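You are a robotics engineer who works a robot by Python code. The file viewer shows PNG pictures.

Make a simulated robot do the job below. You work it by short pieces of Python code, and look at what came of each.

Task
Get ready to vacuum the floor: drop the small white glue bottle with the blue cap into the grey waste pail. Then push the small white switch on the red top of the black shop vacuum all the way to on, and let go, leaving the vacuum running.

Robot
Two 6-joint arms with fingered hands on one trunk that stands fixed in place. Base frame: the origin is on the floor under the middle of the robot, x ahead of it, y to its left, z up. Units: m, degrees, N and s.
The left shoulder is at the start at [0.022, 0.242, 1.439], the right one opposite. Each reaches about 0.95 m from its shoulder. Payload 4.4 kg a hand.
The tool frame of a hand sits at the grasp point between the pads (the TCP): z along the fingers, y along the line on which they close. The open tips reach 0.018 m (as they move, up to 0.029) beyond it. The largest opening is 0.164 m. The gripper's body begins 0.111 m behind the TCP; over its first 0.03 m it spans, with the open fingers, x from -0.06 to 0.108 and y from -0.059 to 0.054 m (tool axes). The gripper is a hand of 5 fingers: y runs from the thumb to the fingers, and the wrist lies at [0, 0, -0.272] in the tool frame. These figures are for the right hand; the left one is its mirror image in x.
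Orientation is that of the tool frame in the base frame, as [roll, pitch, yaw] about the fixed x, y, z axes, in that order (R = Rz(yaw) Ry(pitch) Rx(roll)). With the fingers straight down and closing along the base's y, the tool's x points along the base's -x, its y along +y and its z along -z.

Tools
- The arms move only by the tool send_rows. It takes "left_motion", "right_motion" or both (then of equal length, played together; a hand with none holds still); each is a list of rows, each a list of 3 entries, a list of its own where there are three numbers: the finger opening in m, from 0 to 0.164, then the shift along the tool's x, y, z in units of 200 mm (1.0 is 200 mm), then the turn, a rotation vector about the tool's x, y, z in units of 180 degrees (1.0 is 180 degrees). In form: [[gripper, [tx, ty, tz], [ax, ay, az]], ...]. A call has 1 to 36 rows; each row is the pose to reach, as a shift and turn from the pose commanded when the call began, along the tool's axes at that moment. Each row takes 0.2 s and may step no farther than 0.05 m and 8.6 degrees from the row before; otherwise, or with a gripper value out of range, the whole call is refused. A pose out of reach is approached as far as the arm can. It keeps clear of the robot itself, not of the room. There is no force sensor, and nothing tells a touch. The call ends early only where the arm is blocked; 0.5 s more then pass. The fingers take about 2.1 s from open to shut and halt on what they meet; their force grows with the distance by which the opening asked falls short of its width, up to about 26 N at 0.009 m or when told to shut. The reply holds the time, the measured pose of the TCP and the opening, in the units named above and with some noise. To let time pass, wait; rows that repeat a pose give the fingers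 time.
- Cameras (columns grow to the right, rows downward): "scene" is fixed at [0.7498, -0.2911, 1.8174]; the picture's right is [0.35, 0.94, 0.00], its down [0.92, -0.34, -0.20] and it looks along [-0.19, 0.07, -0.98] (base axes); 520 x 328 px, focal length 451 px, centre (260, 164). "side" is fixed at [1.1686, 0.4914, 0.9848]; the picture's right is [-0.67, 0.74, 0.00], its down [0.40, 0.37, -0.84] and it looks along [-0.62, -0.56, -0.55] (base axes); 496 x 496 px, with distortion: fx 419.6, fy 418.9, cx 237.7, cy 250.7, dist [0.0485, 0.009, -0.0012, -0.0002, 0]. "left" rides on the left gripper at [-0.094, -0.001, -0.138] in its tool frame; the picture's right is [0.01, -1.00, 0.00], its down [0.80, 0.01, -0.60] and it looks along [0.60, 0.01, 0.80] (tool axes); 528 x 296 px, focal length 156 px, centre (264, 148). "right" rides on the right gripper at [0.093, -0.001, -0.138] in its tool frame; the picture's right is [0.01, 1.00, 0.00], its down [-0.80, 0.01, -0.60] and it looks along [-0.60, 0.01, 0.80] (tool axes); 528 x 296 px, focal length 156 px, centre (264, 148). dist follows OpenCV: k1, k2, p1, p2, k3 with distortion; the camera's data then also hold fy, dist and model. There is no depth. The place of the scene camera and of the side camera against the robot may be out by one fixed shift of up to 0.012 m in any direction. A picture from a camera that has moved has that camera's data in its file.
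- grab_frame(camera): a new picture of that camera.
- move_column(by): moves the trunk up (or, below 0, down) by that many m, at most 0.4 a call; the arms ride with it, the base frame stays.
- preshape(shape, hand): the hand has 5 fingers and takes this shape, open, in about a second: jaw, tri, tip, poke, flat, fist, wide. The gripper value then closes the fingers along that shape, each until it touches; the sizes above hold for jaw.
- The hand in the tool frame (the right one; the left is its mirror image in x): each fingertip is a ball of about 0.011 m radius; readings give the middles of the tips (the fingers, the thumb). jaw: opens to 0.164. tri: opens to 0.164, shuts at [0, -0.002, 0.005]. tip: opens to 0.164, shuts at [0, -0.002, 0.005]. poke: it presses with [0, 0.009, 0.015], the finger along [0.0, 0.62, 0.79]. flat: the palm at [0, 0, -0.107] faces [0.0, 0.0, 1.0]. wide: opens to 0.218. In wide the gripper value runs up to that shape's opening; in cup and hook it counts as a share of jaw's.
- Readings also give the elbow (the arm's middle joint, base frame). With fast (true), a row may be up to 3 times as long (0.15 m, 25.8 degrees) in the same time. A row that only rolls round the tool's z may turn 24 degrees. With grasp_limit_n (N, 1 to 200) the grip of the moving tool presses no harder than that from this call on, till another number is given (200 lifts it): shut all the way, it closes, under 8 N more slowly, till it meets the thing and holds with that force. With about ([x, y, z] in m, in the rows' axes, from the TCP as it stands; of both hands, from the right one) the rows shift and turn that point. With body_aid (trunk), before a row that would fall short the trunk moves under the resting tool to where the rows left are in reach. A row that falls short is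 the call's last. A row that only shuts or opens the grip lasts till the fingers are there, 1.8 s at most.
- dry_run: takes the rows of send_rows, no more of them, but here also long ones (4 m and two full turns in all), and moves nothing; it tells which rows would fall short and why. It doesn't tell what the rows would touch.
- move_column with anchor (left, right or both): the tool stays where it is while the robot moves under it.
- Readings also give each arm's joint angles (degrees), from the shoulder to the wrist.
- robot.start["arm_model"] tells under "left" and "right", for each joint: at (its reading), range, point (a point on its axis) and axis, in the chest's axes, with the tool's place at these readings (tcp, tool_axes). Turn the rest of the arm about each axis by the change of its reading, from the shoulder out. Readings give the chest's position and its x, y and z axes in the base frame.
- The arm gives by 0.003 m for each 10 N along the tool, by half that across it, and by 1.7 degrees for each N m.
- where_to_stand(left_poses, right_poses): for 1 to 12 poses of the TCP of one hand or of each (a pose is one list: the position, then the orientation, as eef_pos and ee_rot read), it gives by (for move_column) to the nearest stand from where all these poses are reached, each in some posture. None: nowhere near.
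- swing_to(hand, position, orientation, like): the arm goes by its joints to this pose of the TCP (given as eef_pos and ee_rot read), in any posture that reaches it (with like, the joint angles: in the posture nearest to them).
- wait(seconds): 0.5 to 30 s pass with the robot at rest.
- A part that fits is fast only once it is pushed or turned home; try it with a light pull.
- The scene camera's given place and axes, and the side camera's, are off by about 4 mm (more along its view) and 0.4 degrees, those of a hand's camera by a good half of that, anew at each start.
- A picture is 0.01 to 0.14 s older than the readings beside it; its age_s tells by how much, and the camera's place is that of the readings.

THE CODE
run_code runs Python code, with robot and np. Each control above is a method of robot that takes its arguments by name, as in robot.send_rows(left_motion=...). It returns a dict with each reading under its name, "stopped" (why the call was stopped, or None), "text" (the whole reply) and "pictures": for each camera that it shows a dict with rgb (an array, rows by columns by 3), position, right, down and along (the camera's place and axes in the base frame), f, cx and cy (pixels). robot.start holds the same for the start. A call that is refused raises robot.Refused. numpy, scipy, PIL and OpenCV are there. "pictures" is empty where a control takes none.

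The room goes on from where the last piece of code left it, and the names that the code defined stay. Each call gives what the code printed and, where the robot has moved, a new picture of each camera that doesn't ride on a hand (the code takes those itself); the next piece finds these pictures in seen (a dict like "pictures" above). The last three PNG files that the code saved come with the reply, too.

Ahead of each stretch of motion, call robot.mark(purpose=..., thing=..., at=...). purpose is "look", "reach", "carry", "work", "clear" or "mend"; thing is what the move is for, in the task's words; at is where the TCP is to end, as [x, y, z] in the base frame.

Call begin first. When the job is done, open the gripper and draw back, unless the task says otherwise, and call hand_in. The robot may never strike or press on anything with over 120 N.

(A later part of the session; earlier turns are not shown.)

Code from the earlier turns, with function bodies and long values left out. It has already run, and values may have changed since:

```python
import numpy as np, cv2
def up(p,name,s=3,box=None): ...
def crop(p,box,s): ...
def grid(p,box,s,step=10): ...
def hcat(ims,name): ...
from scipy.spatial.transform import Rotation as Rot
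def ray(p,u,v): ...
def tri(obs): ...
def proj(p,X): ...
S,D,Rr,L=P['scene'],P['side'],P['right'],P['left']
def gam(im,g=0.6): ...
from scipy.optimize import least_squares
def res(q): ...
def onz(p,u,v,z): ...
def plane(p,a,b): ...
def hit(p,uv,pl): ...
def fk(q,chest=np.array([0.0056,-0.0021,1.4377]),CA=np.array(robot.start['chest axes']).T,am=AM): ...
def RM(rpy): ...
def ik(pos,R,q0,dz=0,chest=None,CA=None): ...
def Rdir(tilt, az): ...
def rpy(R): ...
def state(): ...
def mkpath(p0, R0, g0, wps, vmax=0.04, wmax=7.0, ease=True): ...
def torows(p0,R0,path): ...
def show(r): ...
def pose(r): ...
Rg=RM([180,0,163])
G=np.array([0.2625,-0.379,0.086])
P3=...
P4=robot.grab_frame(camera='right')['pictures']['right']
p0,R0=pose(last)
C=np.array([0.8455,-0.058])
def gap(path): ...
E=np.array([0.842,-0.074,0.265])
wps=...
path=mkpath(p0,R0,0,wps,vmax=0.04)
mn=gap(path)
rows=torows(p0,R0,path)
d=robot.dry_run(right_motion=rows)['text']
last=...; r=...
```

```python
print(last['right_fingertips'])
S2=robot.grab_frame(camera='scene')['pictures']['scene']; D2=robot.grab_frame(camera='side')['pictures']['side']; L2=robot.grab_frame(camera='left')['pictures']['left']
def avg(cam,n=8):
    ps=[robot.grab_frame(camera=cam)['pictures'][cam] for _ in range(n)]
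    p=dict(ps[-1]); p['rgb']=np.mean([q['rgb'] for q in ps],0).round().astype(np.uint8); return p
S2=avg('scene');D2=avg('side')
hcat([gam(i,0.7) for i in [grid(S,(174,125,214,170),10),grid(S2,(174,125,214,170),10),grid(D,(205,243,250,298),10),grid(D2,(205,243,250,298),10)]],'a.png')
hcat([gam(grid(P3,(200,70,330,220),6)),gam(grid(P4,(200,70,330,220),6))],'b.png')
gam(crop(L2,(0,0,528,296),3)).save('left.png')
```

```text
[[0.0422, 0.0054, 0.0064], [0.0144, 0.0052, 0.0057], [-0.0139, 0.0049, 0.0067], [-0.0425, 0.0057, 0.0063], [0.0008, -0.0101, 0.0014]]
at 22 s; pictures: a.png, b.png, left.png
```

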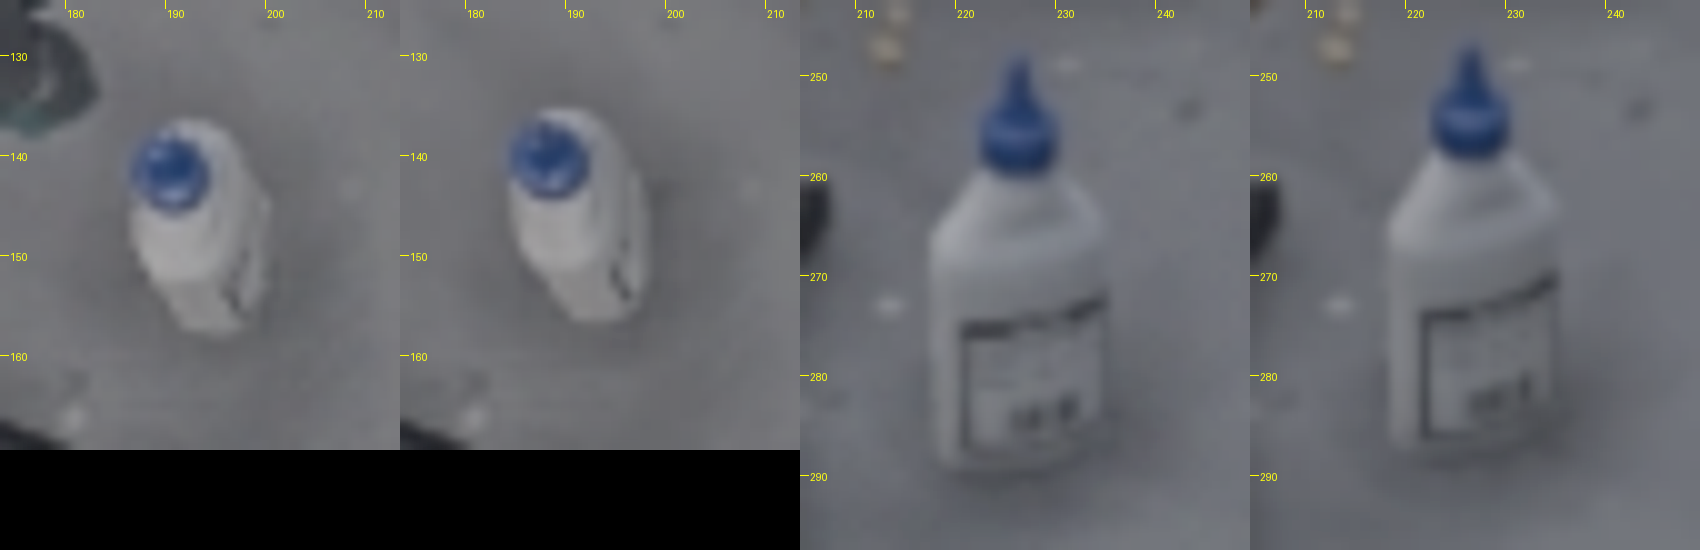

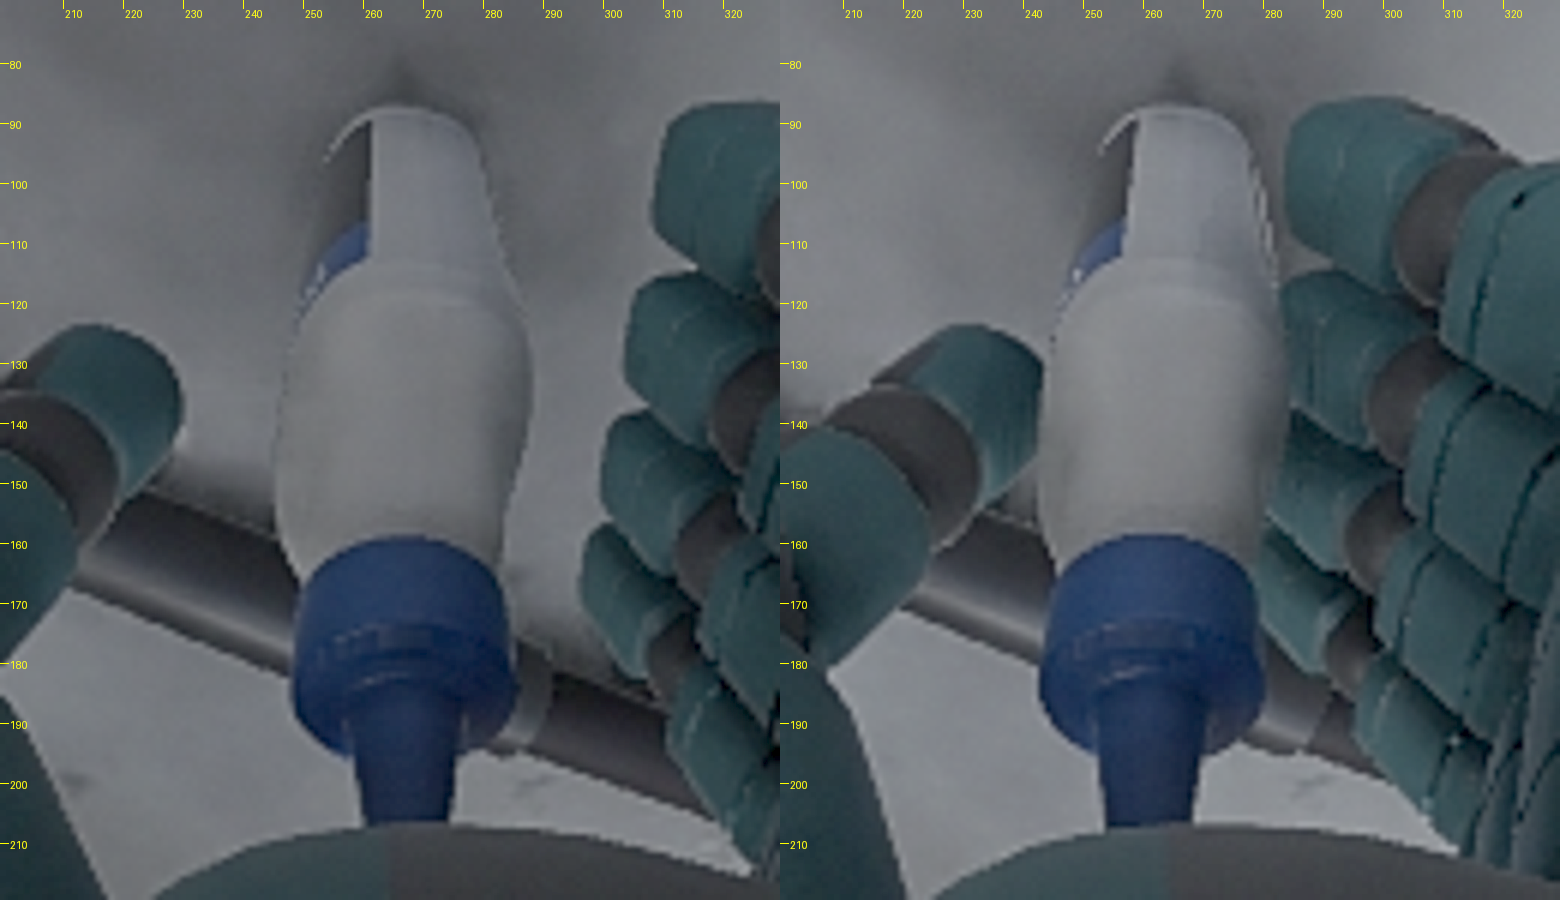

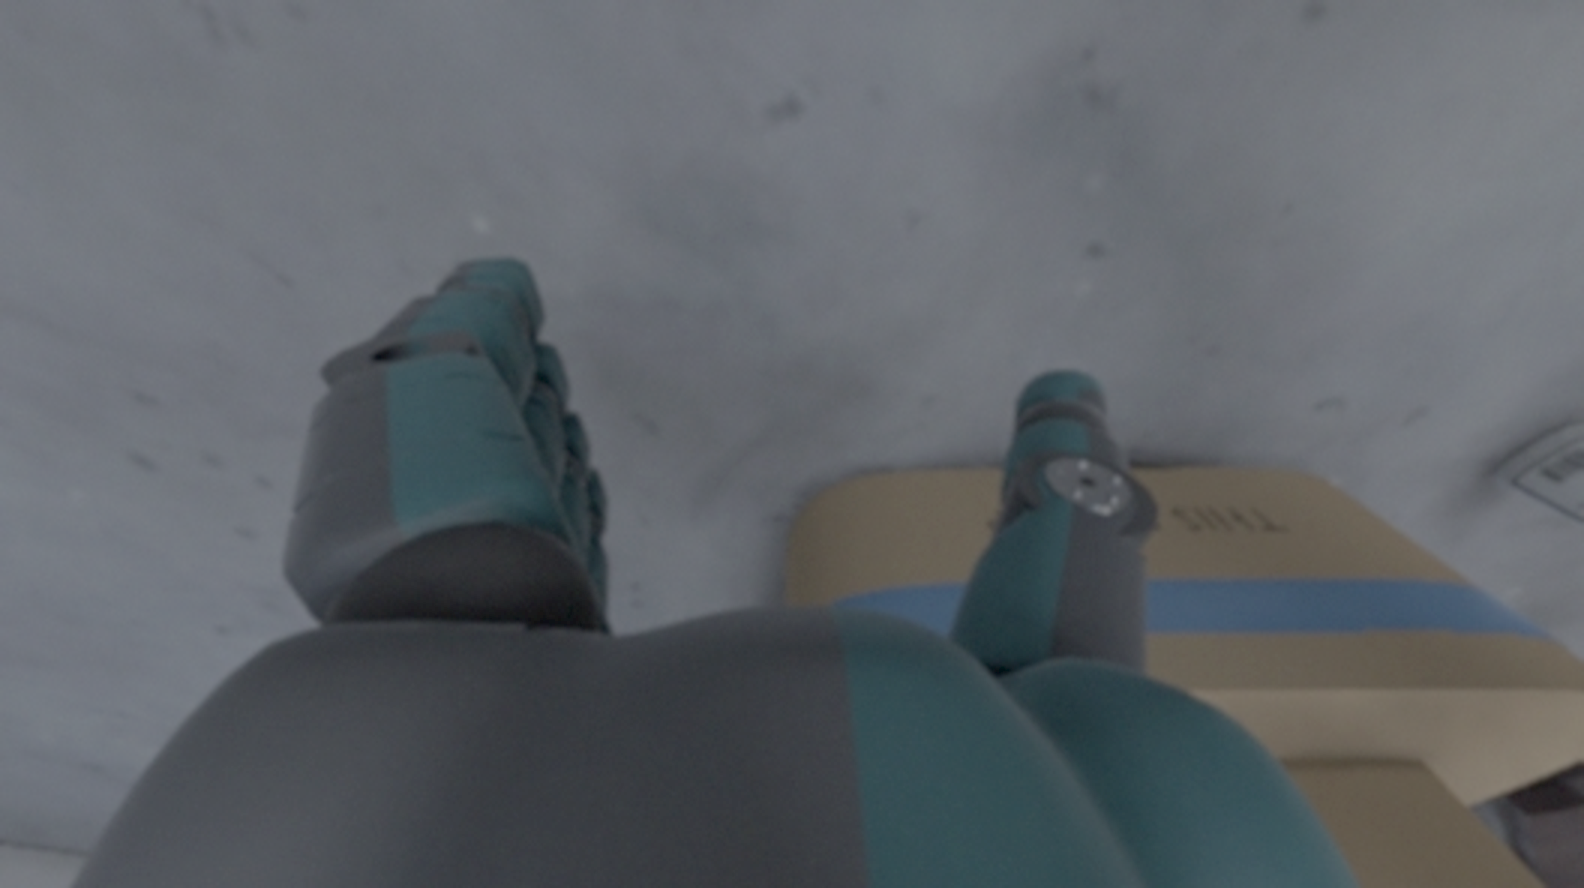

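```python
dlt=tri([(S2,188.4,140.5),(D2,226.5,254.2)])[0]-tri([(S,190.6,142),(D,226.3,256)])[0]; print(dlt, onz(S2,188.4,140.5,0.14)-onz(S,190.6,142,0.14))
B=np.array([0.2622,-0.379])+(onz(S2,188.4,140.5,0.14)-onz(S,190.6,142,0.14))[:2]; print(B)
Rg2=Rdir(23,-11)
G=np.r_[B,0.069]+0.0015*Rg2[:,1]
r=last; ch=np.array(r['chest position']);CA=np.array(r['chest axes']).T
p0,R0=pose(last)
wps=[([0.825,-0.08,0.32],Rdir(31,11),0.02),([0.74,-0.125,0.345],Rdir(29,8),0.05),([0.48,-0.30,0.28],Rdir(24,-6),0.085),([G[0]+0.05,G[1]+0.002,0.205],Rg2,0.085),([G[0]+0.004,G[1],0.14],Rg2,0.085),(G,Rg2,0.075)]
path=mkpath(p0,R0,0,wps,vmax=0.04)
q=np.array(r['right_joint angles'])
for p,R,g in path[::2]+[path[-1]]:
    q,e,pts=ik(p,R,q,chest=ch,CA=CA); print(p,q.round(0),round(e,4),pts[3],'tip in tool',R.T@(np.r_[B,0.177]-p))
mn=9
for p,R,g in path:
    for loc in ([0.054,0.03,0.018],[0.108,0,-0.111],[0.064,0.087,-0.05],[0,-0.08,-0.03]):
        X=p+R@np.array(loc); rr=np.linalg.norm(X[:2]-C); z=min(X[2],0.247); mn=min(mn,np.hypot(rr-(0.098+0.04*z/0.247),X[2]-z))
print(mn)
rows=torows(p0,R0,path); print(len(rows)); d=robot.dry_run(right_motion=rows)['text']; print(d[:300])
```

```text
[-0.008 -0.006  0.001] [-0.009 -0.006  0.   ]
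[ 0.254 -0.385]
[ 0.841 -0.076  0.284] [ 66.   3.   0.  44.   3. -55. -85.] 0.0 [ 0.392 -0.189  0.573] tip in tool [ 0.602 -0.183 -0.238]
[ 0.805 -0.089  0.332] [ 57.   3.   0.  67.   1. -70. -84.] 0.0 [ 0.353 -0.199  0.537] tip in tool [ 0.591 -0.194 -0.17 ]
[ 0.733 -0.129  0.345] [ 46.   3.   0.  88.   0. -82. -85.] 0.0 [ 0.294 -0.218  0.498] tip in tool [ 0.527 -0.189 -0.098]
[ 0.669 -0.171  0.338] [ 36.   4.   0. 101.   0. -87. -84.] 0.0 [ 0.239 -0.238  0.475] tip in tool [ 0.456 -0.181 -0.055]
[ 0.607 -0.216  0.322] [ 26.   7.   0. 111.   2. -88. -82.] 0.0 [ 0.18  -0.267  0.463] tip in tool [ 0.383 -0.165 -0.025]
[ 0.544 -0.26   0.302] [ 16.  11.   0. 118.   5. -86. -78.] 0.0 [ 0.117 -0.302  0.463] tip in tool [ 0.31  -0.14  -0.006]
[ 0.481 -0.3    0.28 ] [  5.  16.   0. 122.   9. -81. -74.] 0.0 [ 0.05  -0.336  0.479] tip in tool [ 0.24  -0.109  0.006]
[ 0.413 -0.338  0.258] [ -7.  22.   0. 125.  12. -72. -70.] 0.0 [-0.019 -0.371  0.513] tip in tool [ 0.17  -0.07   0.015]
[ 0.344 -0.371  0.23 ] [-18.  25.   0. 123.  14. -60. -68.] 0.0 [-0.077 -0.39   0.557] tip in tool [ 0.101 -0.03   0.015]
[ 0.287 -0.382  0.189] [-24.  22.   0. 118.  13. -48. -72.] 0.0 [-0.115 -0.369  0.577] tip in tool [ 0.034 -0.009 -0.001]
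[ 0.256 -0.384  0.12 ] [-23.  17.   0. 104.  13. -37. -79.] 0.0 [-0.114 -0.339  0.561] tip in tool [-0.02  -0.002 -0.053]
[ 0.254 -0.384  0.069] [-19.  15.   0.  93.  14. -30. -82.] 0.0 [-0.091 -0.328  0.539] tip in tool [-0.042 -0.001 -0.099]
[ 0.254 -0.384  0.069] [-19.  15.   0.  93.  14. -30. -82.] 0.0 [-0.091 -0.328  0.539] tip in tool [-0.042 -0.001 -0.099]
0.052865472017283
23
every row is in reach
right fingertips at the last pose, as now bent (base frame): [[0.217, -0.37, 0.048], [0.243, -0.375, 0.059], [0.268, -0.38, 0.07], [0.294, -0.385, 0.081], [0.251, -0.392, 0.068]]
at 22 s; pictures: scene, side
```

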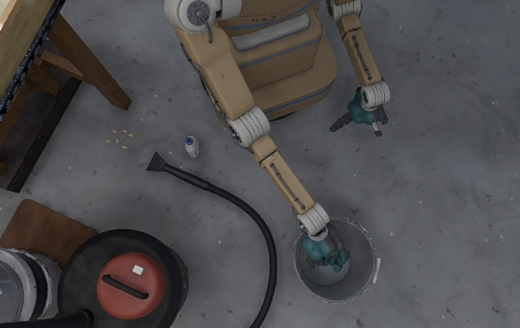

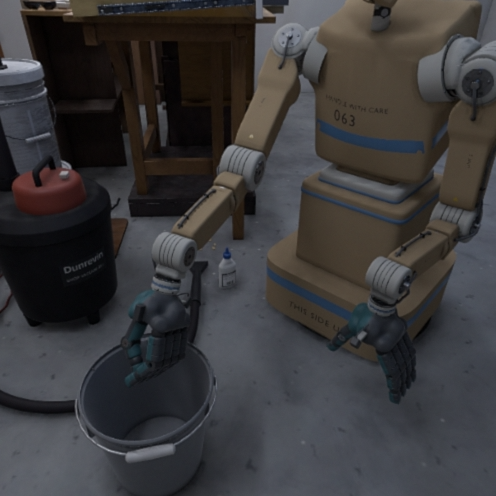

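```python
robot.mark(purpose='mend',thing='small white glue bottle with the blue cap',at=G.tolist())
r=robot.send_rows(right_motion=rows,grasp_limit_n=200); show(r); last=r; print(r['right_fingertips'])
P6=avg('right',4); gam(crop(P6,(0,0,528,296),3)).save('right.png')
hcat([gam(grid(P6,(200,70,330,230),6))],'b.png')
```

```text
{'stopped': None, 'time_s': 28.1, 'right_eef_pos': [0.2518, -0.3818, 0.0716], 'right_ee_rot': [179.9, 23.0, 168.9], 'right_grip_width': 0.075, 'right_elbow': [-0.0992, -0.3282, 0.5409], 'right_joint angles': [-19.6, 14.7, 0.0, 94.3, 13.7, -30.7, -81.9], 'left_eef_pos': [0.4087, 0.2422, 0.1706], 'chest position': [0.0996, -0.001, 0.8174], 'chest axes': [[0.9276, 0.0003, -0.3736], [0.0, 1.0, 0.0007], [0.3736, -0.0007, 0.9276]]}
[[0.0432, 0.0486, 0.0065], [0.0142, 0.049, 0.007], [-0.0147, 0.0488, 0.0069], [-0.0422, 0.0491, 0.0075], [0.0005, -0.0517, 0.0031]]
at 28 s; pictures: scene, side, right.png, b.png
```

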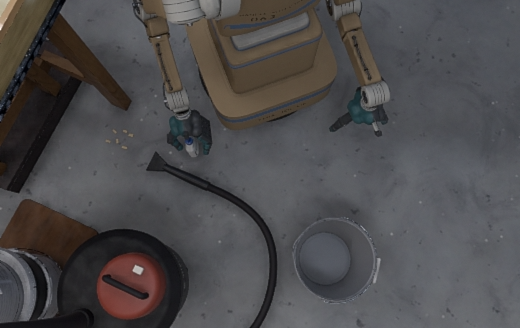

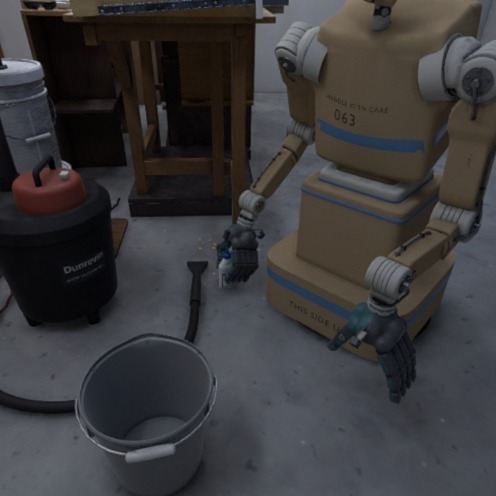

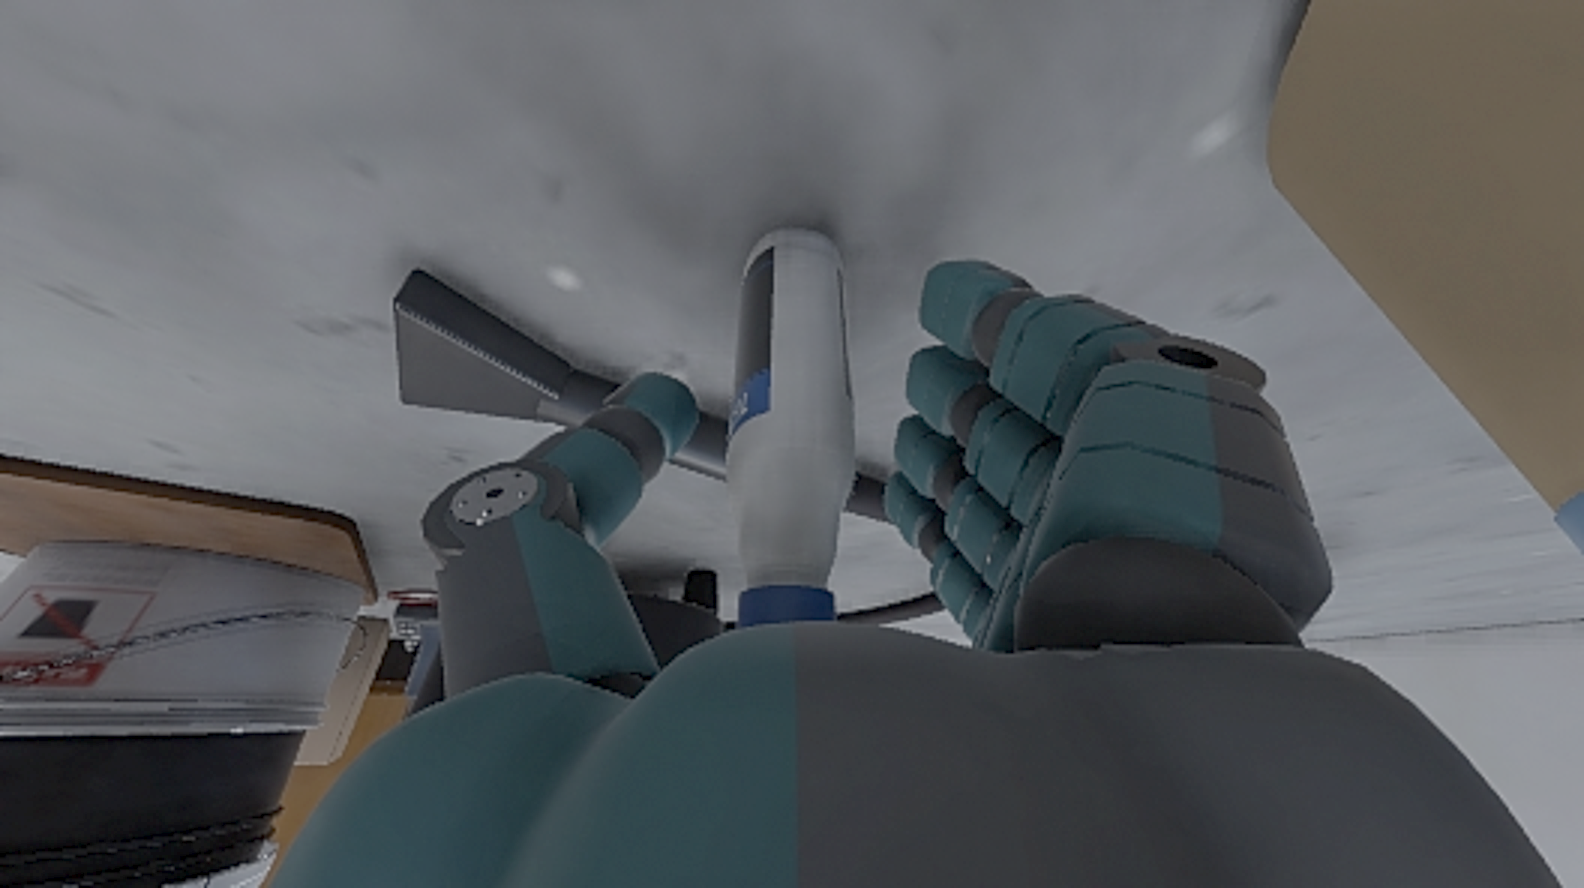

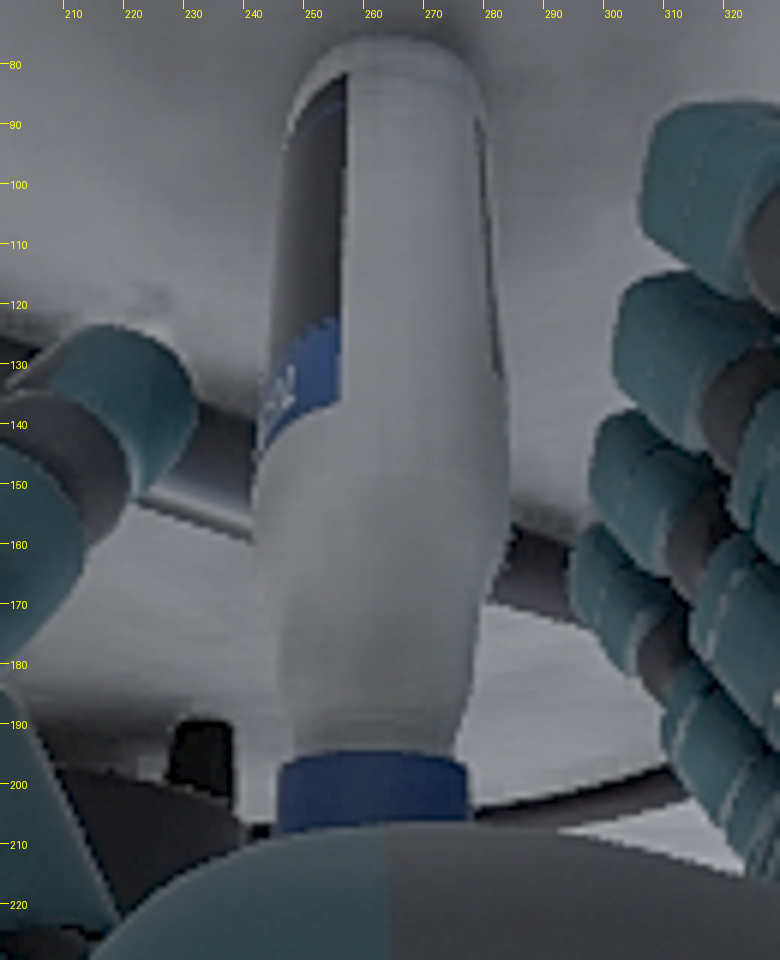

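```python
robot.mark(purpose='mend',thing='small white glue bottle with the blue cap',at=G.tolist())
r=robot.send_rows(right_motion=[[0.0,[0,0,0],[0,0,0]]]); show(r); last=r
print(r['right_fingertips'])
P7=avg('right',4)
hcat([gam(grid(P7,(200,70,330,230),6))],'b.png')
```

```text
{'stopped': None, 'time_s': 30.2, 'right_eef_pos': [0.252, -0.3815, 0.0712], 'right_ee_rot': [179.8, 23.0, 168.8], 'right_grip_width': 0.0348, 'right_elbow': [-0.0966, -0.3297, 0.5417], 'right_joint angles': [-19.6, 14.7, 0.0, 94.2, 13.8, -30.7, -81.9], 'left_eef_pos': [0.4088, 0.2421, 0.1706], 'chest position': [0.0995, -0.001, 0.8174], 'chest axes': [[0.9276, 0.0003, -0.3736], [0.0, 1.0, 0.0007], [0.3736, -0.0007, 0.9276]]}
[[0.0428, 0.024, 0.0065], [0.0143, 0.0238, 0.0069], [-0.0136, 0.0244, 0.0069], [-0.0436, 0.0247, 0.0073], [0.0, -0.0394, 0.0045]]
at 30 s; pictures: scene, side, b.png
```

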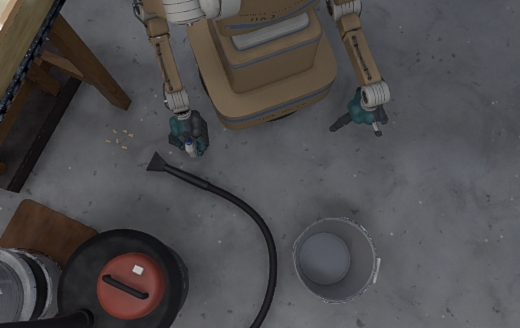

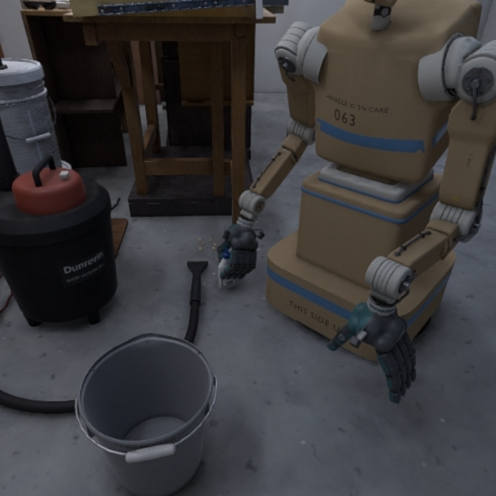

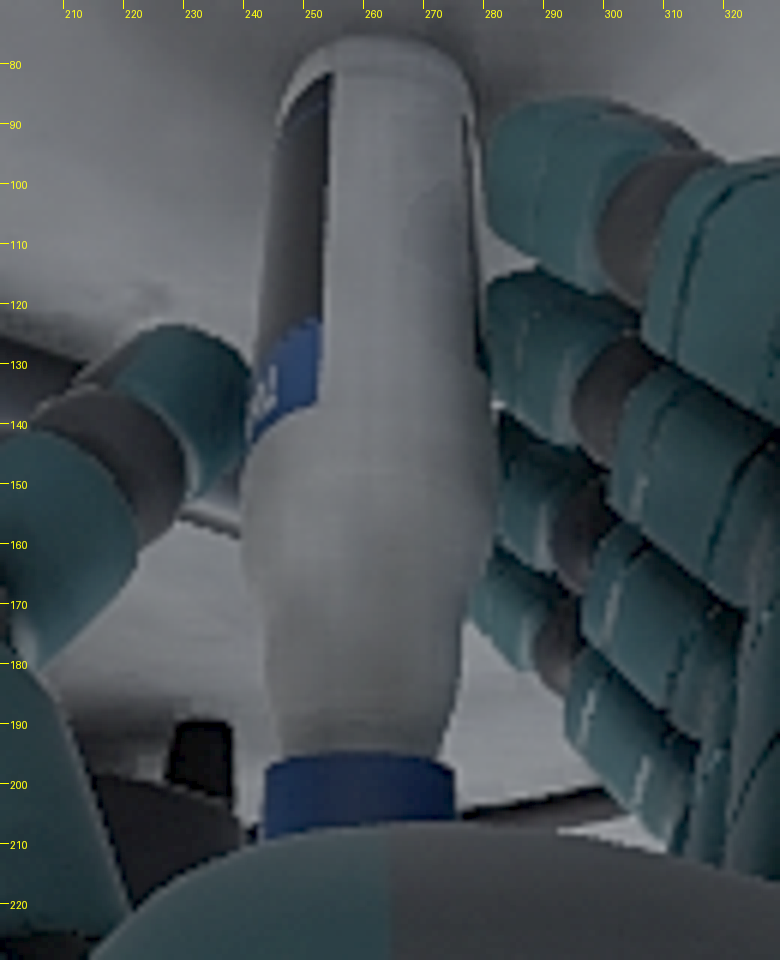

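```python
p0,R0=pose(last)
path=mkpath(p0,R0,0,[(p0+[0.003,0,0.04],R0,0)],vmax=0.018)
rows=torows(p0,R0,path); print(len(rows))
robot.mark(purpose='carry',thing='small white glue bottle with the blue cap',at=[0.842,-0.074,0.265])
r=robot.send_rows(right_motion=rows); show(r); last=r
print(r['right_fingertips'])
P8=avg('right',4); D3=avg('side',4)
hcat([gam(grid(P8,(200,50,330,230),5)),gam(grid(D3,(195,215,275,305),10))],'b.png')
```

```text
5
{'stopped': None, 'time_s': 31.7, 'right_eef_pos': [0.2547, -0.3824, 0.1113], 'right_ee_rot': [179.8, 22.8, 168.9], 'right_grip_width': 0.0334, 'right_elbow': [-0.1194, -0.3369, 0.556], 'right_joint angles': [-23.1, 16.1, 0.0, 103.3, 13.1, -36.2, -79.4], 'left_eef_pos': [0.4071, 0.2415, 0.171], 'chest position': [0.0996, -0.0012, 0.8173], 'chest axes': [[0.9275, 0.0004, -0.3737], [0.0, 1.0, 0.0009], [0.3737, -0.0009, 0.9275]]}
[[0.0431, 0.0192, 0.0068], [0.0147, 0.0188, 0.0076], [-0.0135, 0.0187, 0.0069], [-0.0428, 0.0187, 0.0065], [-0.0001, -0.0385, 0.0025]]
at 32 s; pictures: scene, side, b.png
```

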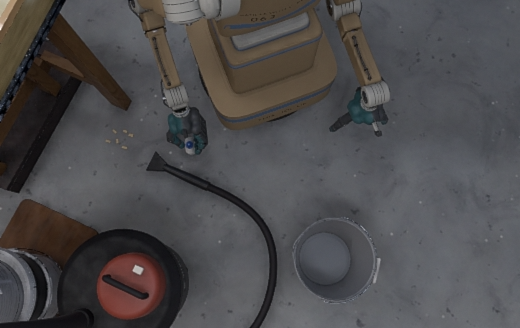

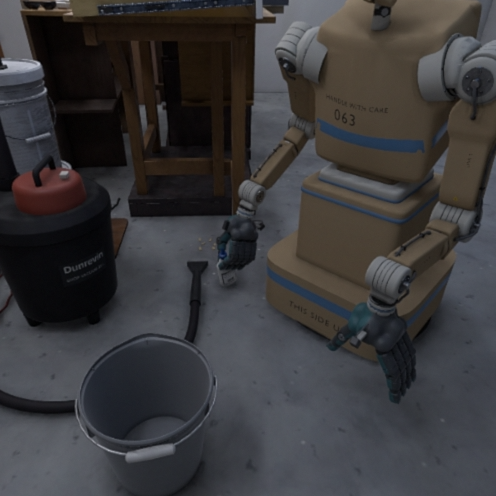

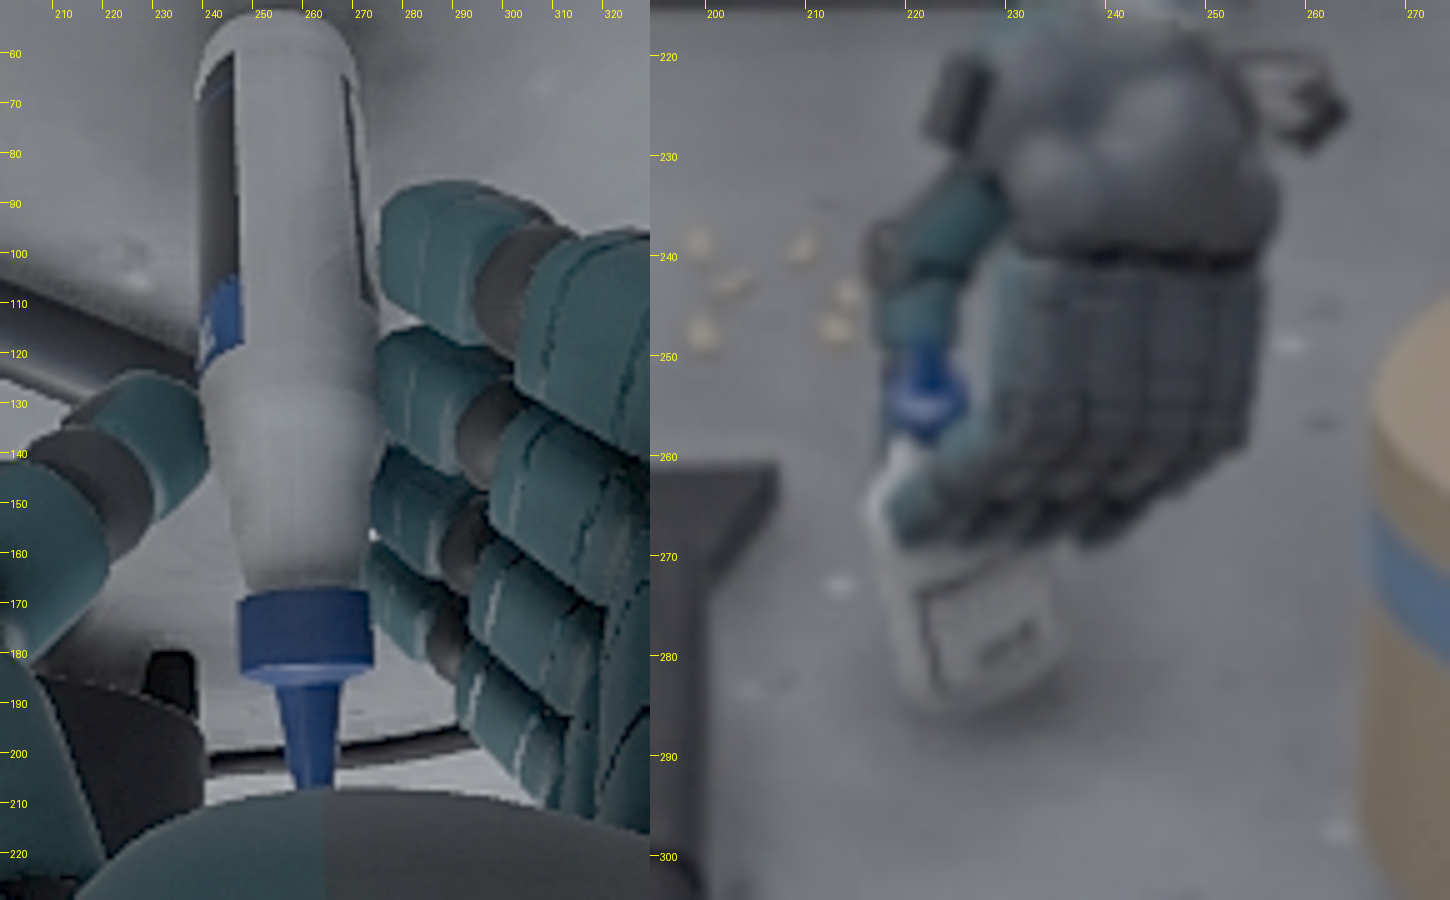

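```python
P8=avg('right',8); D3=avg('side',10); S3=avg('scene',10); L3=avg('left',6)
hcat([gam(grid(P7,(215,30,315,220),5)),gam(grid(P8,(215,30,315,220),5))],'a.png')
hcat([gam(grid(D2,(205,240,250,298),12)),gam(grid(D3,(205,240,250,298),12)),gam(grid(S3,(170,125,214,170),12))],'b.png')
hcat([gam(grid(L2,(470,120,528,200),9)),gam(grid(L3,(470,120,528,200),9))],'c.png')
print(P7['position'],P8['position'])
```

```text
[ 0.115 -0.357  0.163] [ 0.118 -0.356  0.202]
at 32 s; pictures: a.png, b.png, c.png
```

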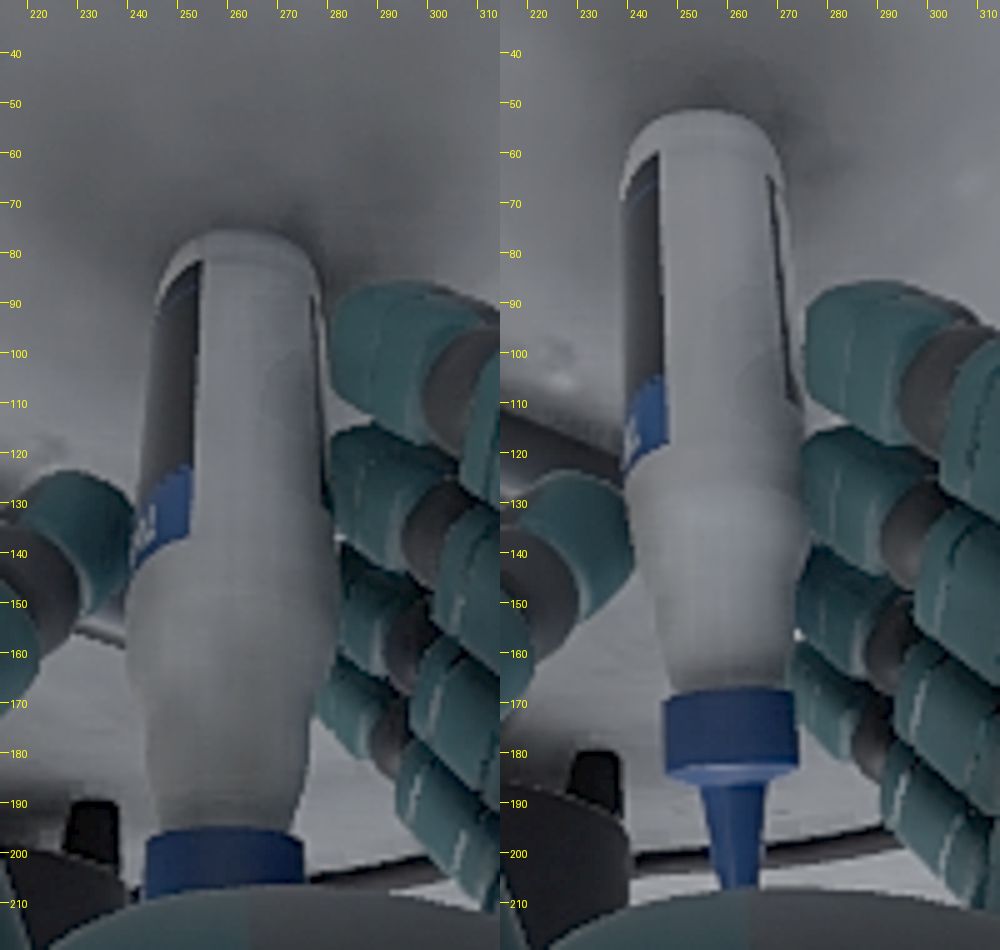

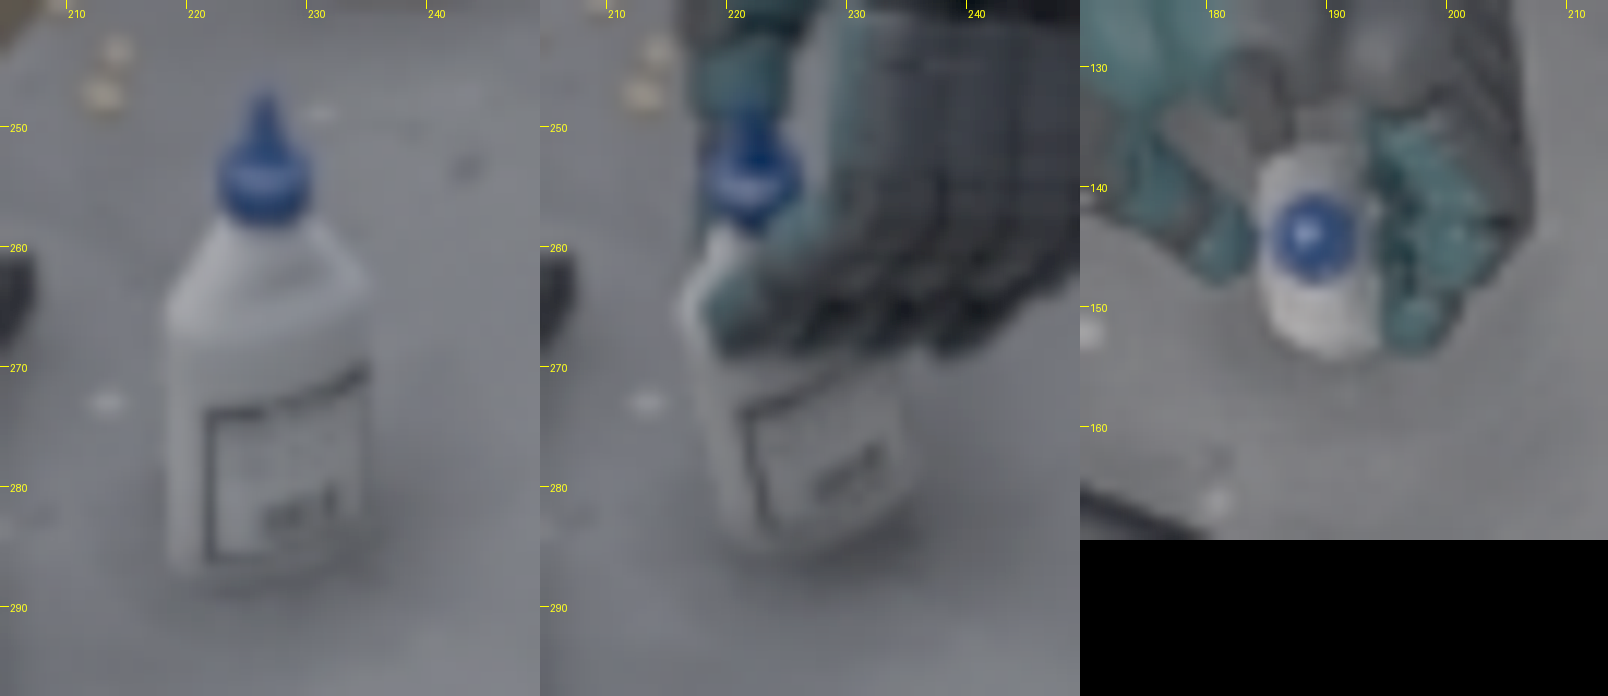

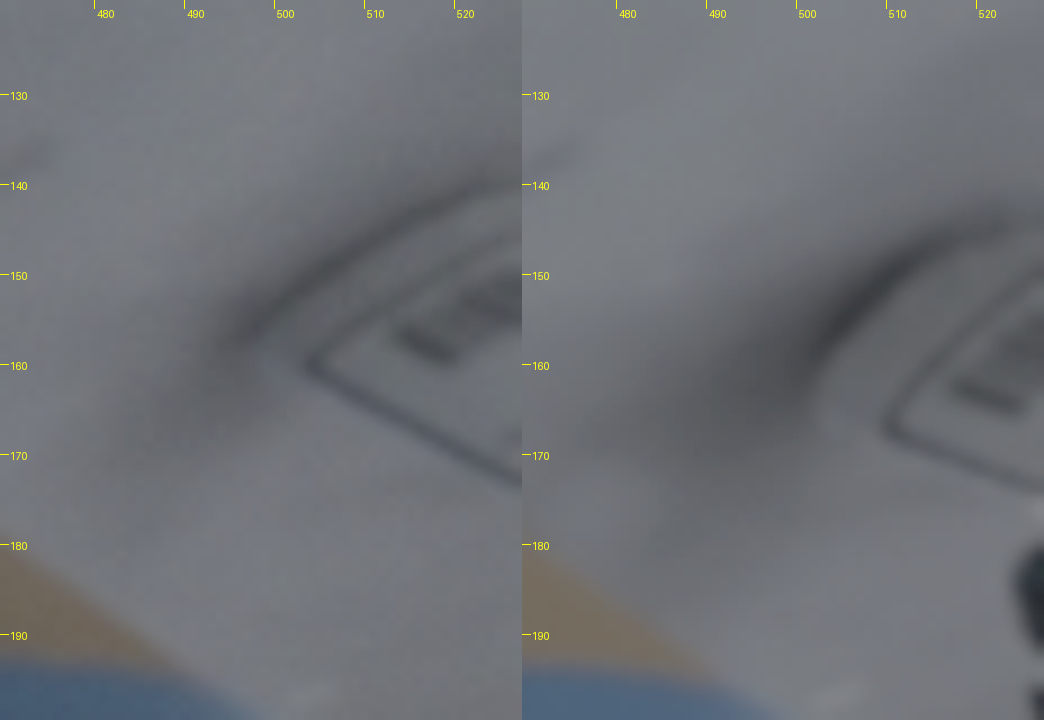

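```python
a=tri([(S2,188.4,140.5),(D2,226.5,254.2)])[0]; b=tri([(S3,189,144.3),(D3,222.2,254.3)])[0]; print(a,b,b-a)
# rigid fit of the bottle from label corners, cap and base
B0=np.array([0.2535,-0.387,0]); 
def onplane(p,uv,n,o2):
    o,d=ray(p,*uv); return o+d*((o2-o)@n)/(d@n)
ey=np.array([np.sin(np.radians(9)),np.cos(np.radians(9)),0]); ex=np.array([ey[1],-ey[0],0])
feats=[]
for uv0,uv1,c0,c1,off in [((222,286),(223.5,284),D2,D3,0.014),((222,274),(221.5,273.5),D2,D3,0.014),((503.5,160),(509.5,167),L2,L3,0.014),((231.7,280.5),(232.5,277),D2,D3,0.018)]:
    feats.append((onplane(c0,uv0,ey,B0+ey*off),c1,uv1))
capc=np.array([0.2535,-0.386,0.139])
for c0,c1,uv0,uv1 in [(S2,S3,(188.4,140.5),(189,144.3)),(D2,D3,(226.5,254.2),(222.2,254.3))]:
    feats.append((capc,c1,proj(c0,capc)[0]+np.array(uv1)-uv0))
for uv0,uv1,off in [((255,81.5),(246.5,59.5),-0.014),((277,88.5),(268.3,63.5),0.014),((253,122.5),(247.8,104),-0.014),((252.5,137),(248.3,118),-0.014)]:
    feats.append((onplane(P7,uv0,ex,B0-ex*0.026)+ey*0.003,P8,uv1))
for f in feats: print(f[0])
def rs(x):
    R=Rot.from_rotvec(x[3:]).as_matrix(); return np.concatenate([proj(c,B0+x[:3]+R@(X-B0))[0]-uv for X,c,uv in feats])
s=least_squares(rs,np.zeros(6),loss='soft_l1'); print(s.x[:3],np.degrees(s.x[3:]),s.fun.round(1))
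R=Rot.from_rotvec(s.x[3:]).as_matrix()
print('lowest base point',min((s.x[:3]+R@(ex*0.029*np.cos(t)+ey*0.017*np.sin(t)))[2] for t in np.linspace(0,6.3,60)))
```

```text
[ 0.243 -0.397  0.135] [ 0.261 -0.4    0.142] [ 0.018 -0.003  0.008]
[ 0.293 -0.379  0.025]
[ 0.292 -0.379  0.079]
[ 0.23  -0.369  0.01 ]
[ 0.252 -0.369  0.032]
[ 0.254 -0.386  0.139]
[ 0.254 -0.386  0.139]
[ 0.227 -0.385  0.009]
[ 0.231 -0.361  0.021]
[ 0.227 -0.385  0.068]
[ 0.227 -0.385  0.085]
[-0.013 -0.007  0.009] [-0.43  12.413  7.576] [ 0.2  0.7  0.2  0.9  1.1  0.8 -0.5 -0.1 -0.4  0.1  0.4  0.1  0.1 -0.3  0.   0.6 -0.  -0.4  0.1 -0.2]
lowest base point 0.002805827227819222
at 32 s; pictures: none, as the robot has not moved
```

```python
def edgey(p,x0,x1,y0,y1,fn):
    a=fn(p['rgb'][y0:y1,x0:x1].astype(float)).mean(1); g=np.abs(np.diff(a)); i=g.argmax(); w=g[max(i-1,0):i+2]; idx=np.arange(max(i-1,0),max(i-1,0)+len(w)); return y0+0.5+(w*idx).sum()/w.sum()
def edgex(p,x0,x1,y0,y1,fn):
    q={'rgb':p['rgb'].transpose(1,0,2)}; return edgey(q,y0,y1,x0,x1,fn)
lum=lambda a:a.mean(2); blue=lambda a:a[...,2]-a[...,0]
m7=dict(base=edgey(P7,259,265,70,80,lum),cap=edgey(P7,257,263,190,200,blue),l=edgex(P7,238,250,199,206,blue),r=edgex(P7,270,281,199,203,blue))
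m8=dict(base=edgey(P8,252,258,46,56,lum),cap=edgey(P8,258,264,162,172,blue),l=edgex(P8,242,252,172,180,blue),r=edgex(P8,268,279,172,180,blue))
print(m7,m8)
print('cap dia',(m7['r']-m7['l'])/155.7*((capc-P7['position'])@P7['along']), 'ratio',(m7['r']-m7['l'])/(m8['r']-m8['l']))
f2=feats+[(onplane(P7,(262,m7['base']),ex,B0-ex*0.030),P8,(255,m8['base'])),(onplane(P7,(259.5,m7['cap']),ex,B0-ex*0.014),P8,(260.5,m8['cap']))]
print(f2[-2][0],f2[-1][0])
W=np.array([0.7,0.7,0.4,0.5,2,2,2,2,2,2,3,3])
def rs(x):
    R=Rot.from_rotvec(x[3:]).as_matrix(); T=lambda X:B0+x[:3]+R@(X-B0)
    e=[w*(proj(c,T(X))[0]-uv) for (X,c,uv),w in zip(f2,W)]
    e.append([150*(((T(capc)-P8['position'])@P8['along'])/((capc-P7['position'])@P7['along'])/((m7['r']-m7['l'])/(m8['r']-m8['l']))-1)])
    return np.concatenate(e)
s=least_squares(rs,np.zeros(6),loss='soft_l1'); print(s.x[:3],np.degrees(s.x[3:]),s.fun.round(1))
R=Rot.from_rotvec(s.x[3:]).as_matrix()
print('lowest base point',min((s.x[:3]+R@(ex*0.029*np.cos(t)+ey*0.017*np.sin(t)))[2] for t in np.linspace(0,6.3,60)))
pT,RT=pose(last)
for t in last['right_fingertips']:
    X=pT+RT@np.array(t); Y=R.T@(X-B0-s.x[:3]); print('tip in bottle frame',np.array([Y@ex,Y@ey,Y[2]]))
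```

```text
{'base': np.float64(75.9186046511628), 'cap': np.float64(194.6216216216216), 'l': np.float64(243.5648148148148), 'r': np.float64(274.3333333333333)} {'base': np.float64(51.61519364448858), 'cap': np.float64(167.33), 'l': np.float64(247.47241379310344), 'r': np.float64(272.6034482758621)}
cap dia 0.02658057929957896 ratio 1.2243235963735395
[ 0.224 -0.379  0.005] [ 0.24  -0.383  0.133]
[-0.015 -0.007  0.009] [-1.405 13.727  6.973] [  0.3   0.5   0.3   0.9   0.3   0.5  -0.1  -0.1   0.6   0.4   1.2   1.    0.   -2.    0.8  -0.    2.5  -0.3   3.4   0.5 -15.3   0.9  -5.4  -0.1  -0.6]
lowest base point 0.002651903017890515
tip in bottle frame [-0.036  0.033  0.074]
tip in bottle frame [-0.013  0.028  0.09 ]
tip in bottle frame [0.009 0.023 0.107]
tip in bottle frame [0.032 0.018 0.124]
tip in bottle frame [-0.013 -0.031  0.098]
at 32 s; pictures: none, as the robot has not moved
```

```python
p0,R0=pose(last)
path=mkpath(p0,R0,0,[(p0+[0.0,0,0.02],R0,0)],vmax=0.008)
rows=torows(p0,R0,path); print(len(rows))
robot.mark(purpose='carry',thing='small white glue bottle with the blue cap',at=[0.842,-0.074,0.265])
r=robot.send_rows(right_motion=rows); show(r); last=r
print(r['right_fingertips'])
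P9=avg('right',4); D4=avg('side',4)
hcat([gam(grid(P8,(215,20,315,220),4)),gam(grid(P9,(215,20,315,220),4)),gam(grid(D4,(195,215,275,305),9))],'b.png')
```

```text
5
{'stopped': None, 'time_s': 33.0, 'right_eef_pos': [0.2556, -0.3813, 0.1303], 'right_ee_rot': [179.8, 23.0, 168.9], 'right_grip_width': 0.0331, 'right_elbow': [-0.1228, -0.3415, 0.5651], 'right_joint angles': [-24.8, 17.1, 0.0, 107.5, 13.0, -38.5, -78.1], 'left_eef_pos': [0.4071, 0.2415, 0.171], 'chest position': [0.0996, -0.0012, 0.8174], 'chest axes': [[0.9276, 0.0004, -0.3736], [0.0, 1.0, 0.001], [0.3736, -0.0009, 0.9276]]}
[[0.0431, 0.0192, 0.0068], [0.0147, 0.0188, 0.0076], [-0.0135, 0.0187, 0.0069], [-0.0428, 0.0187, 0.0065], [-0.0001, -0.0385, 0.0025]]
at 33 s; pictures: scene, side, b.png
```

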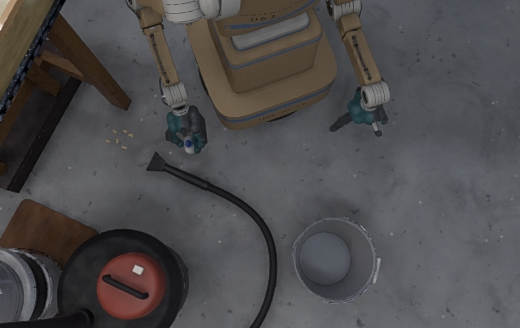

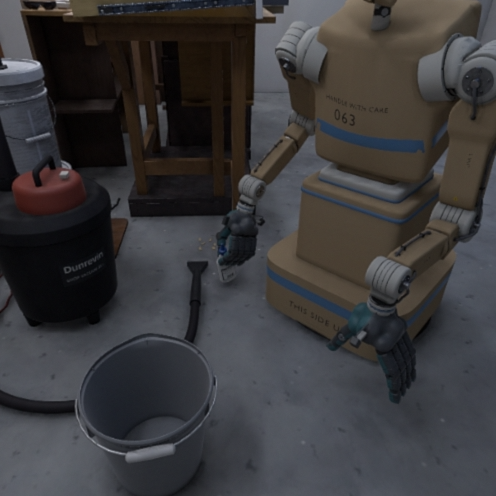

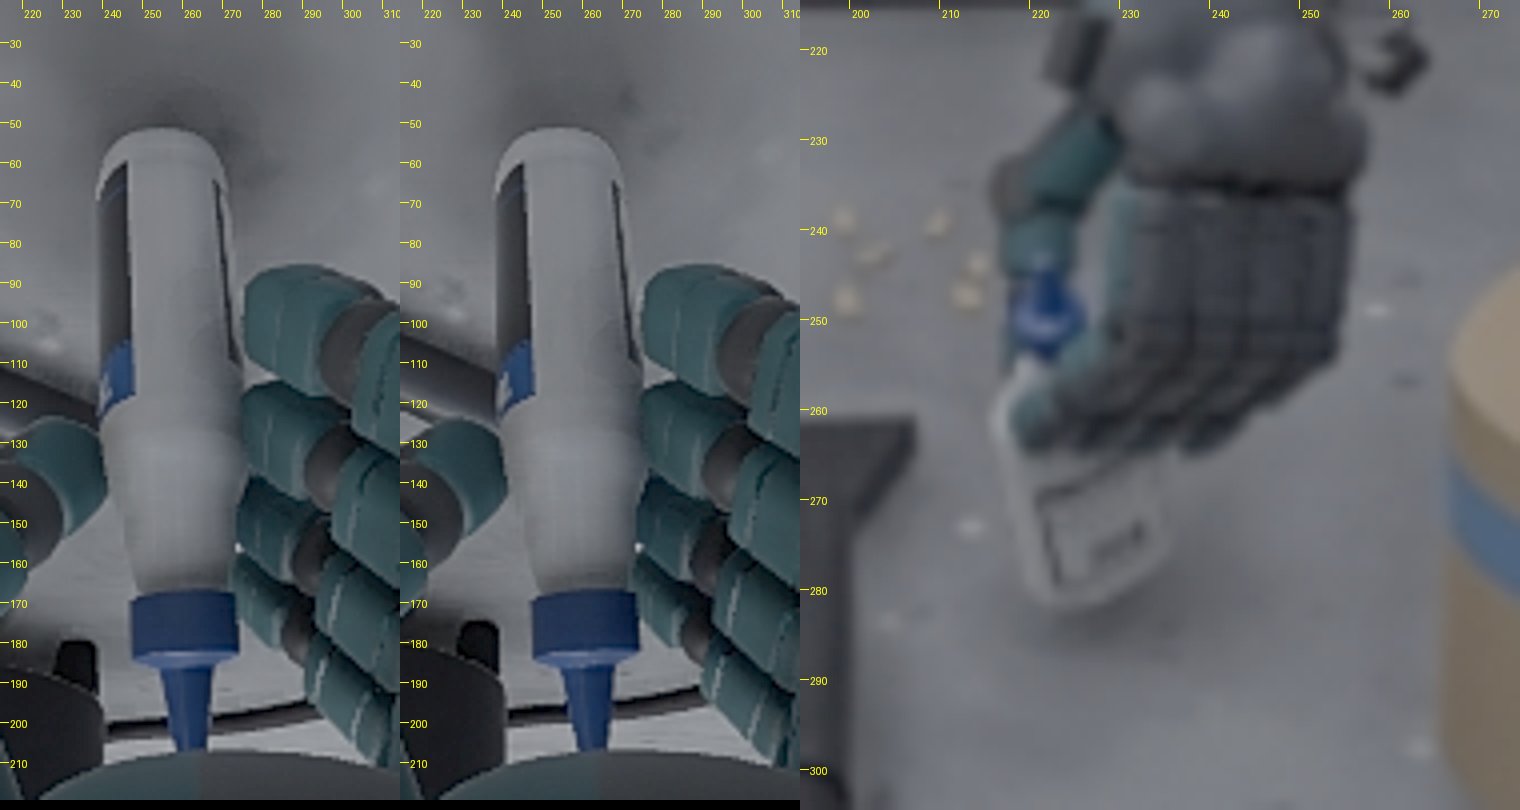

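```python
p0,R0=pose(last)
E=np.array([0.842,-0.072,0.268])
wps=[([0.29,-0.372,0.185],Rdir(23,-10),0),([0.45,-0.30,0.30],Rdir(24,-4),0),([0.66,-0.168,0.40],Rdir(27,6),0),([0.79,-0.095,0.395],Rdir(29,11),0),([0.836,-0.075,0.34],Rdir(30,12),0),(E,Rdir(30,12),0)]
path=mkpath(p0,R0,0,wps,vmax=0.03)
mn=(9,)
for p,R,g in path:
    for loc in ([0.085,-0.005,0.07],[0.03,-0.005,0.105],[0.055,0.02,0.09],[0.055,-0.03,0.09],[0.108,0,-0.111],[0.064,0.087,-0.05]):
        X=p+R@np.array(loc); rr=np.linalg.norm(X[:2]-C); z=min(X[2],0.247); mn=min(mn,(np.hypot(rr-(0.098+0.04*z/0.247),X[2]-z),loc))
print(mn)
rows=torows(p0,R0,path); print(len(rows)); d=robot.dry_run(right_motion=rows)['text']; print(d[:100])
if 'every row is in reach' in d and mn[0]>0.025:
    robot.mark(purpose='carry',thing='small white glue bottle with the blue cap',at=E.tolist())
    r=robot.send_rows(right_motion=rows); show(r); last=r
    P5=robot.grab_frame(camera='right')['pictures']['right']; gam(crop(P5,(0,0,528,296),3)).save('right.png')
```

```text
(np.float64(0.04020938621230707), [0.064, 0.087, -0.05])
30
every row is in reach
right fingertips at the last pose, as now bent (base frame): [[0.806, -0.062, 
{'stopped': None, 'time_s': 40.2, 'right_eef_pos': [0.8425, -0.0723, 0.2646], 'right_ee_rot': [-179.5, 29.9, -168.2], 'right_grip_width': 0.0333, 'right_elbow': [0.4002, -0.1818, 0.5815], 'right_joint angles': [67.8, 2.7, 0.0, 39.1, 2.2, -52.3, -84.3], 'left_eef_pos': [0.4072, 0.2418, 0.1705], 'chest position': [0.103, 0.0012, 0.8171], 'chest axes': [[0.9258, -0.0003, -0.378], [0.0, 1.0, -0.0009], [0.378, 0.0008, 0.9258]]}
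at 40 s; pictures: scene, side, right.png
```

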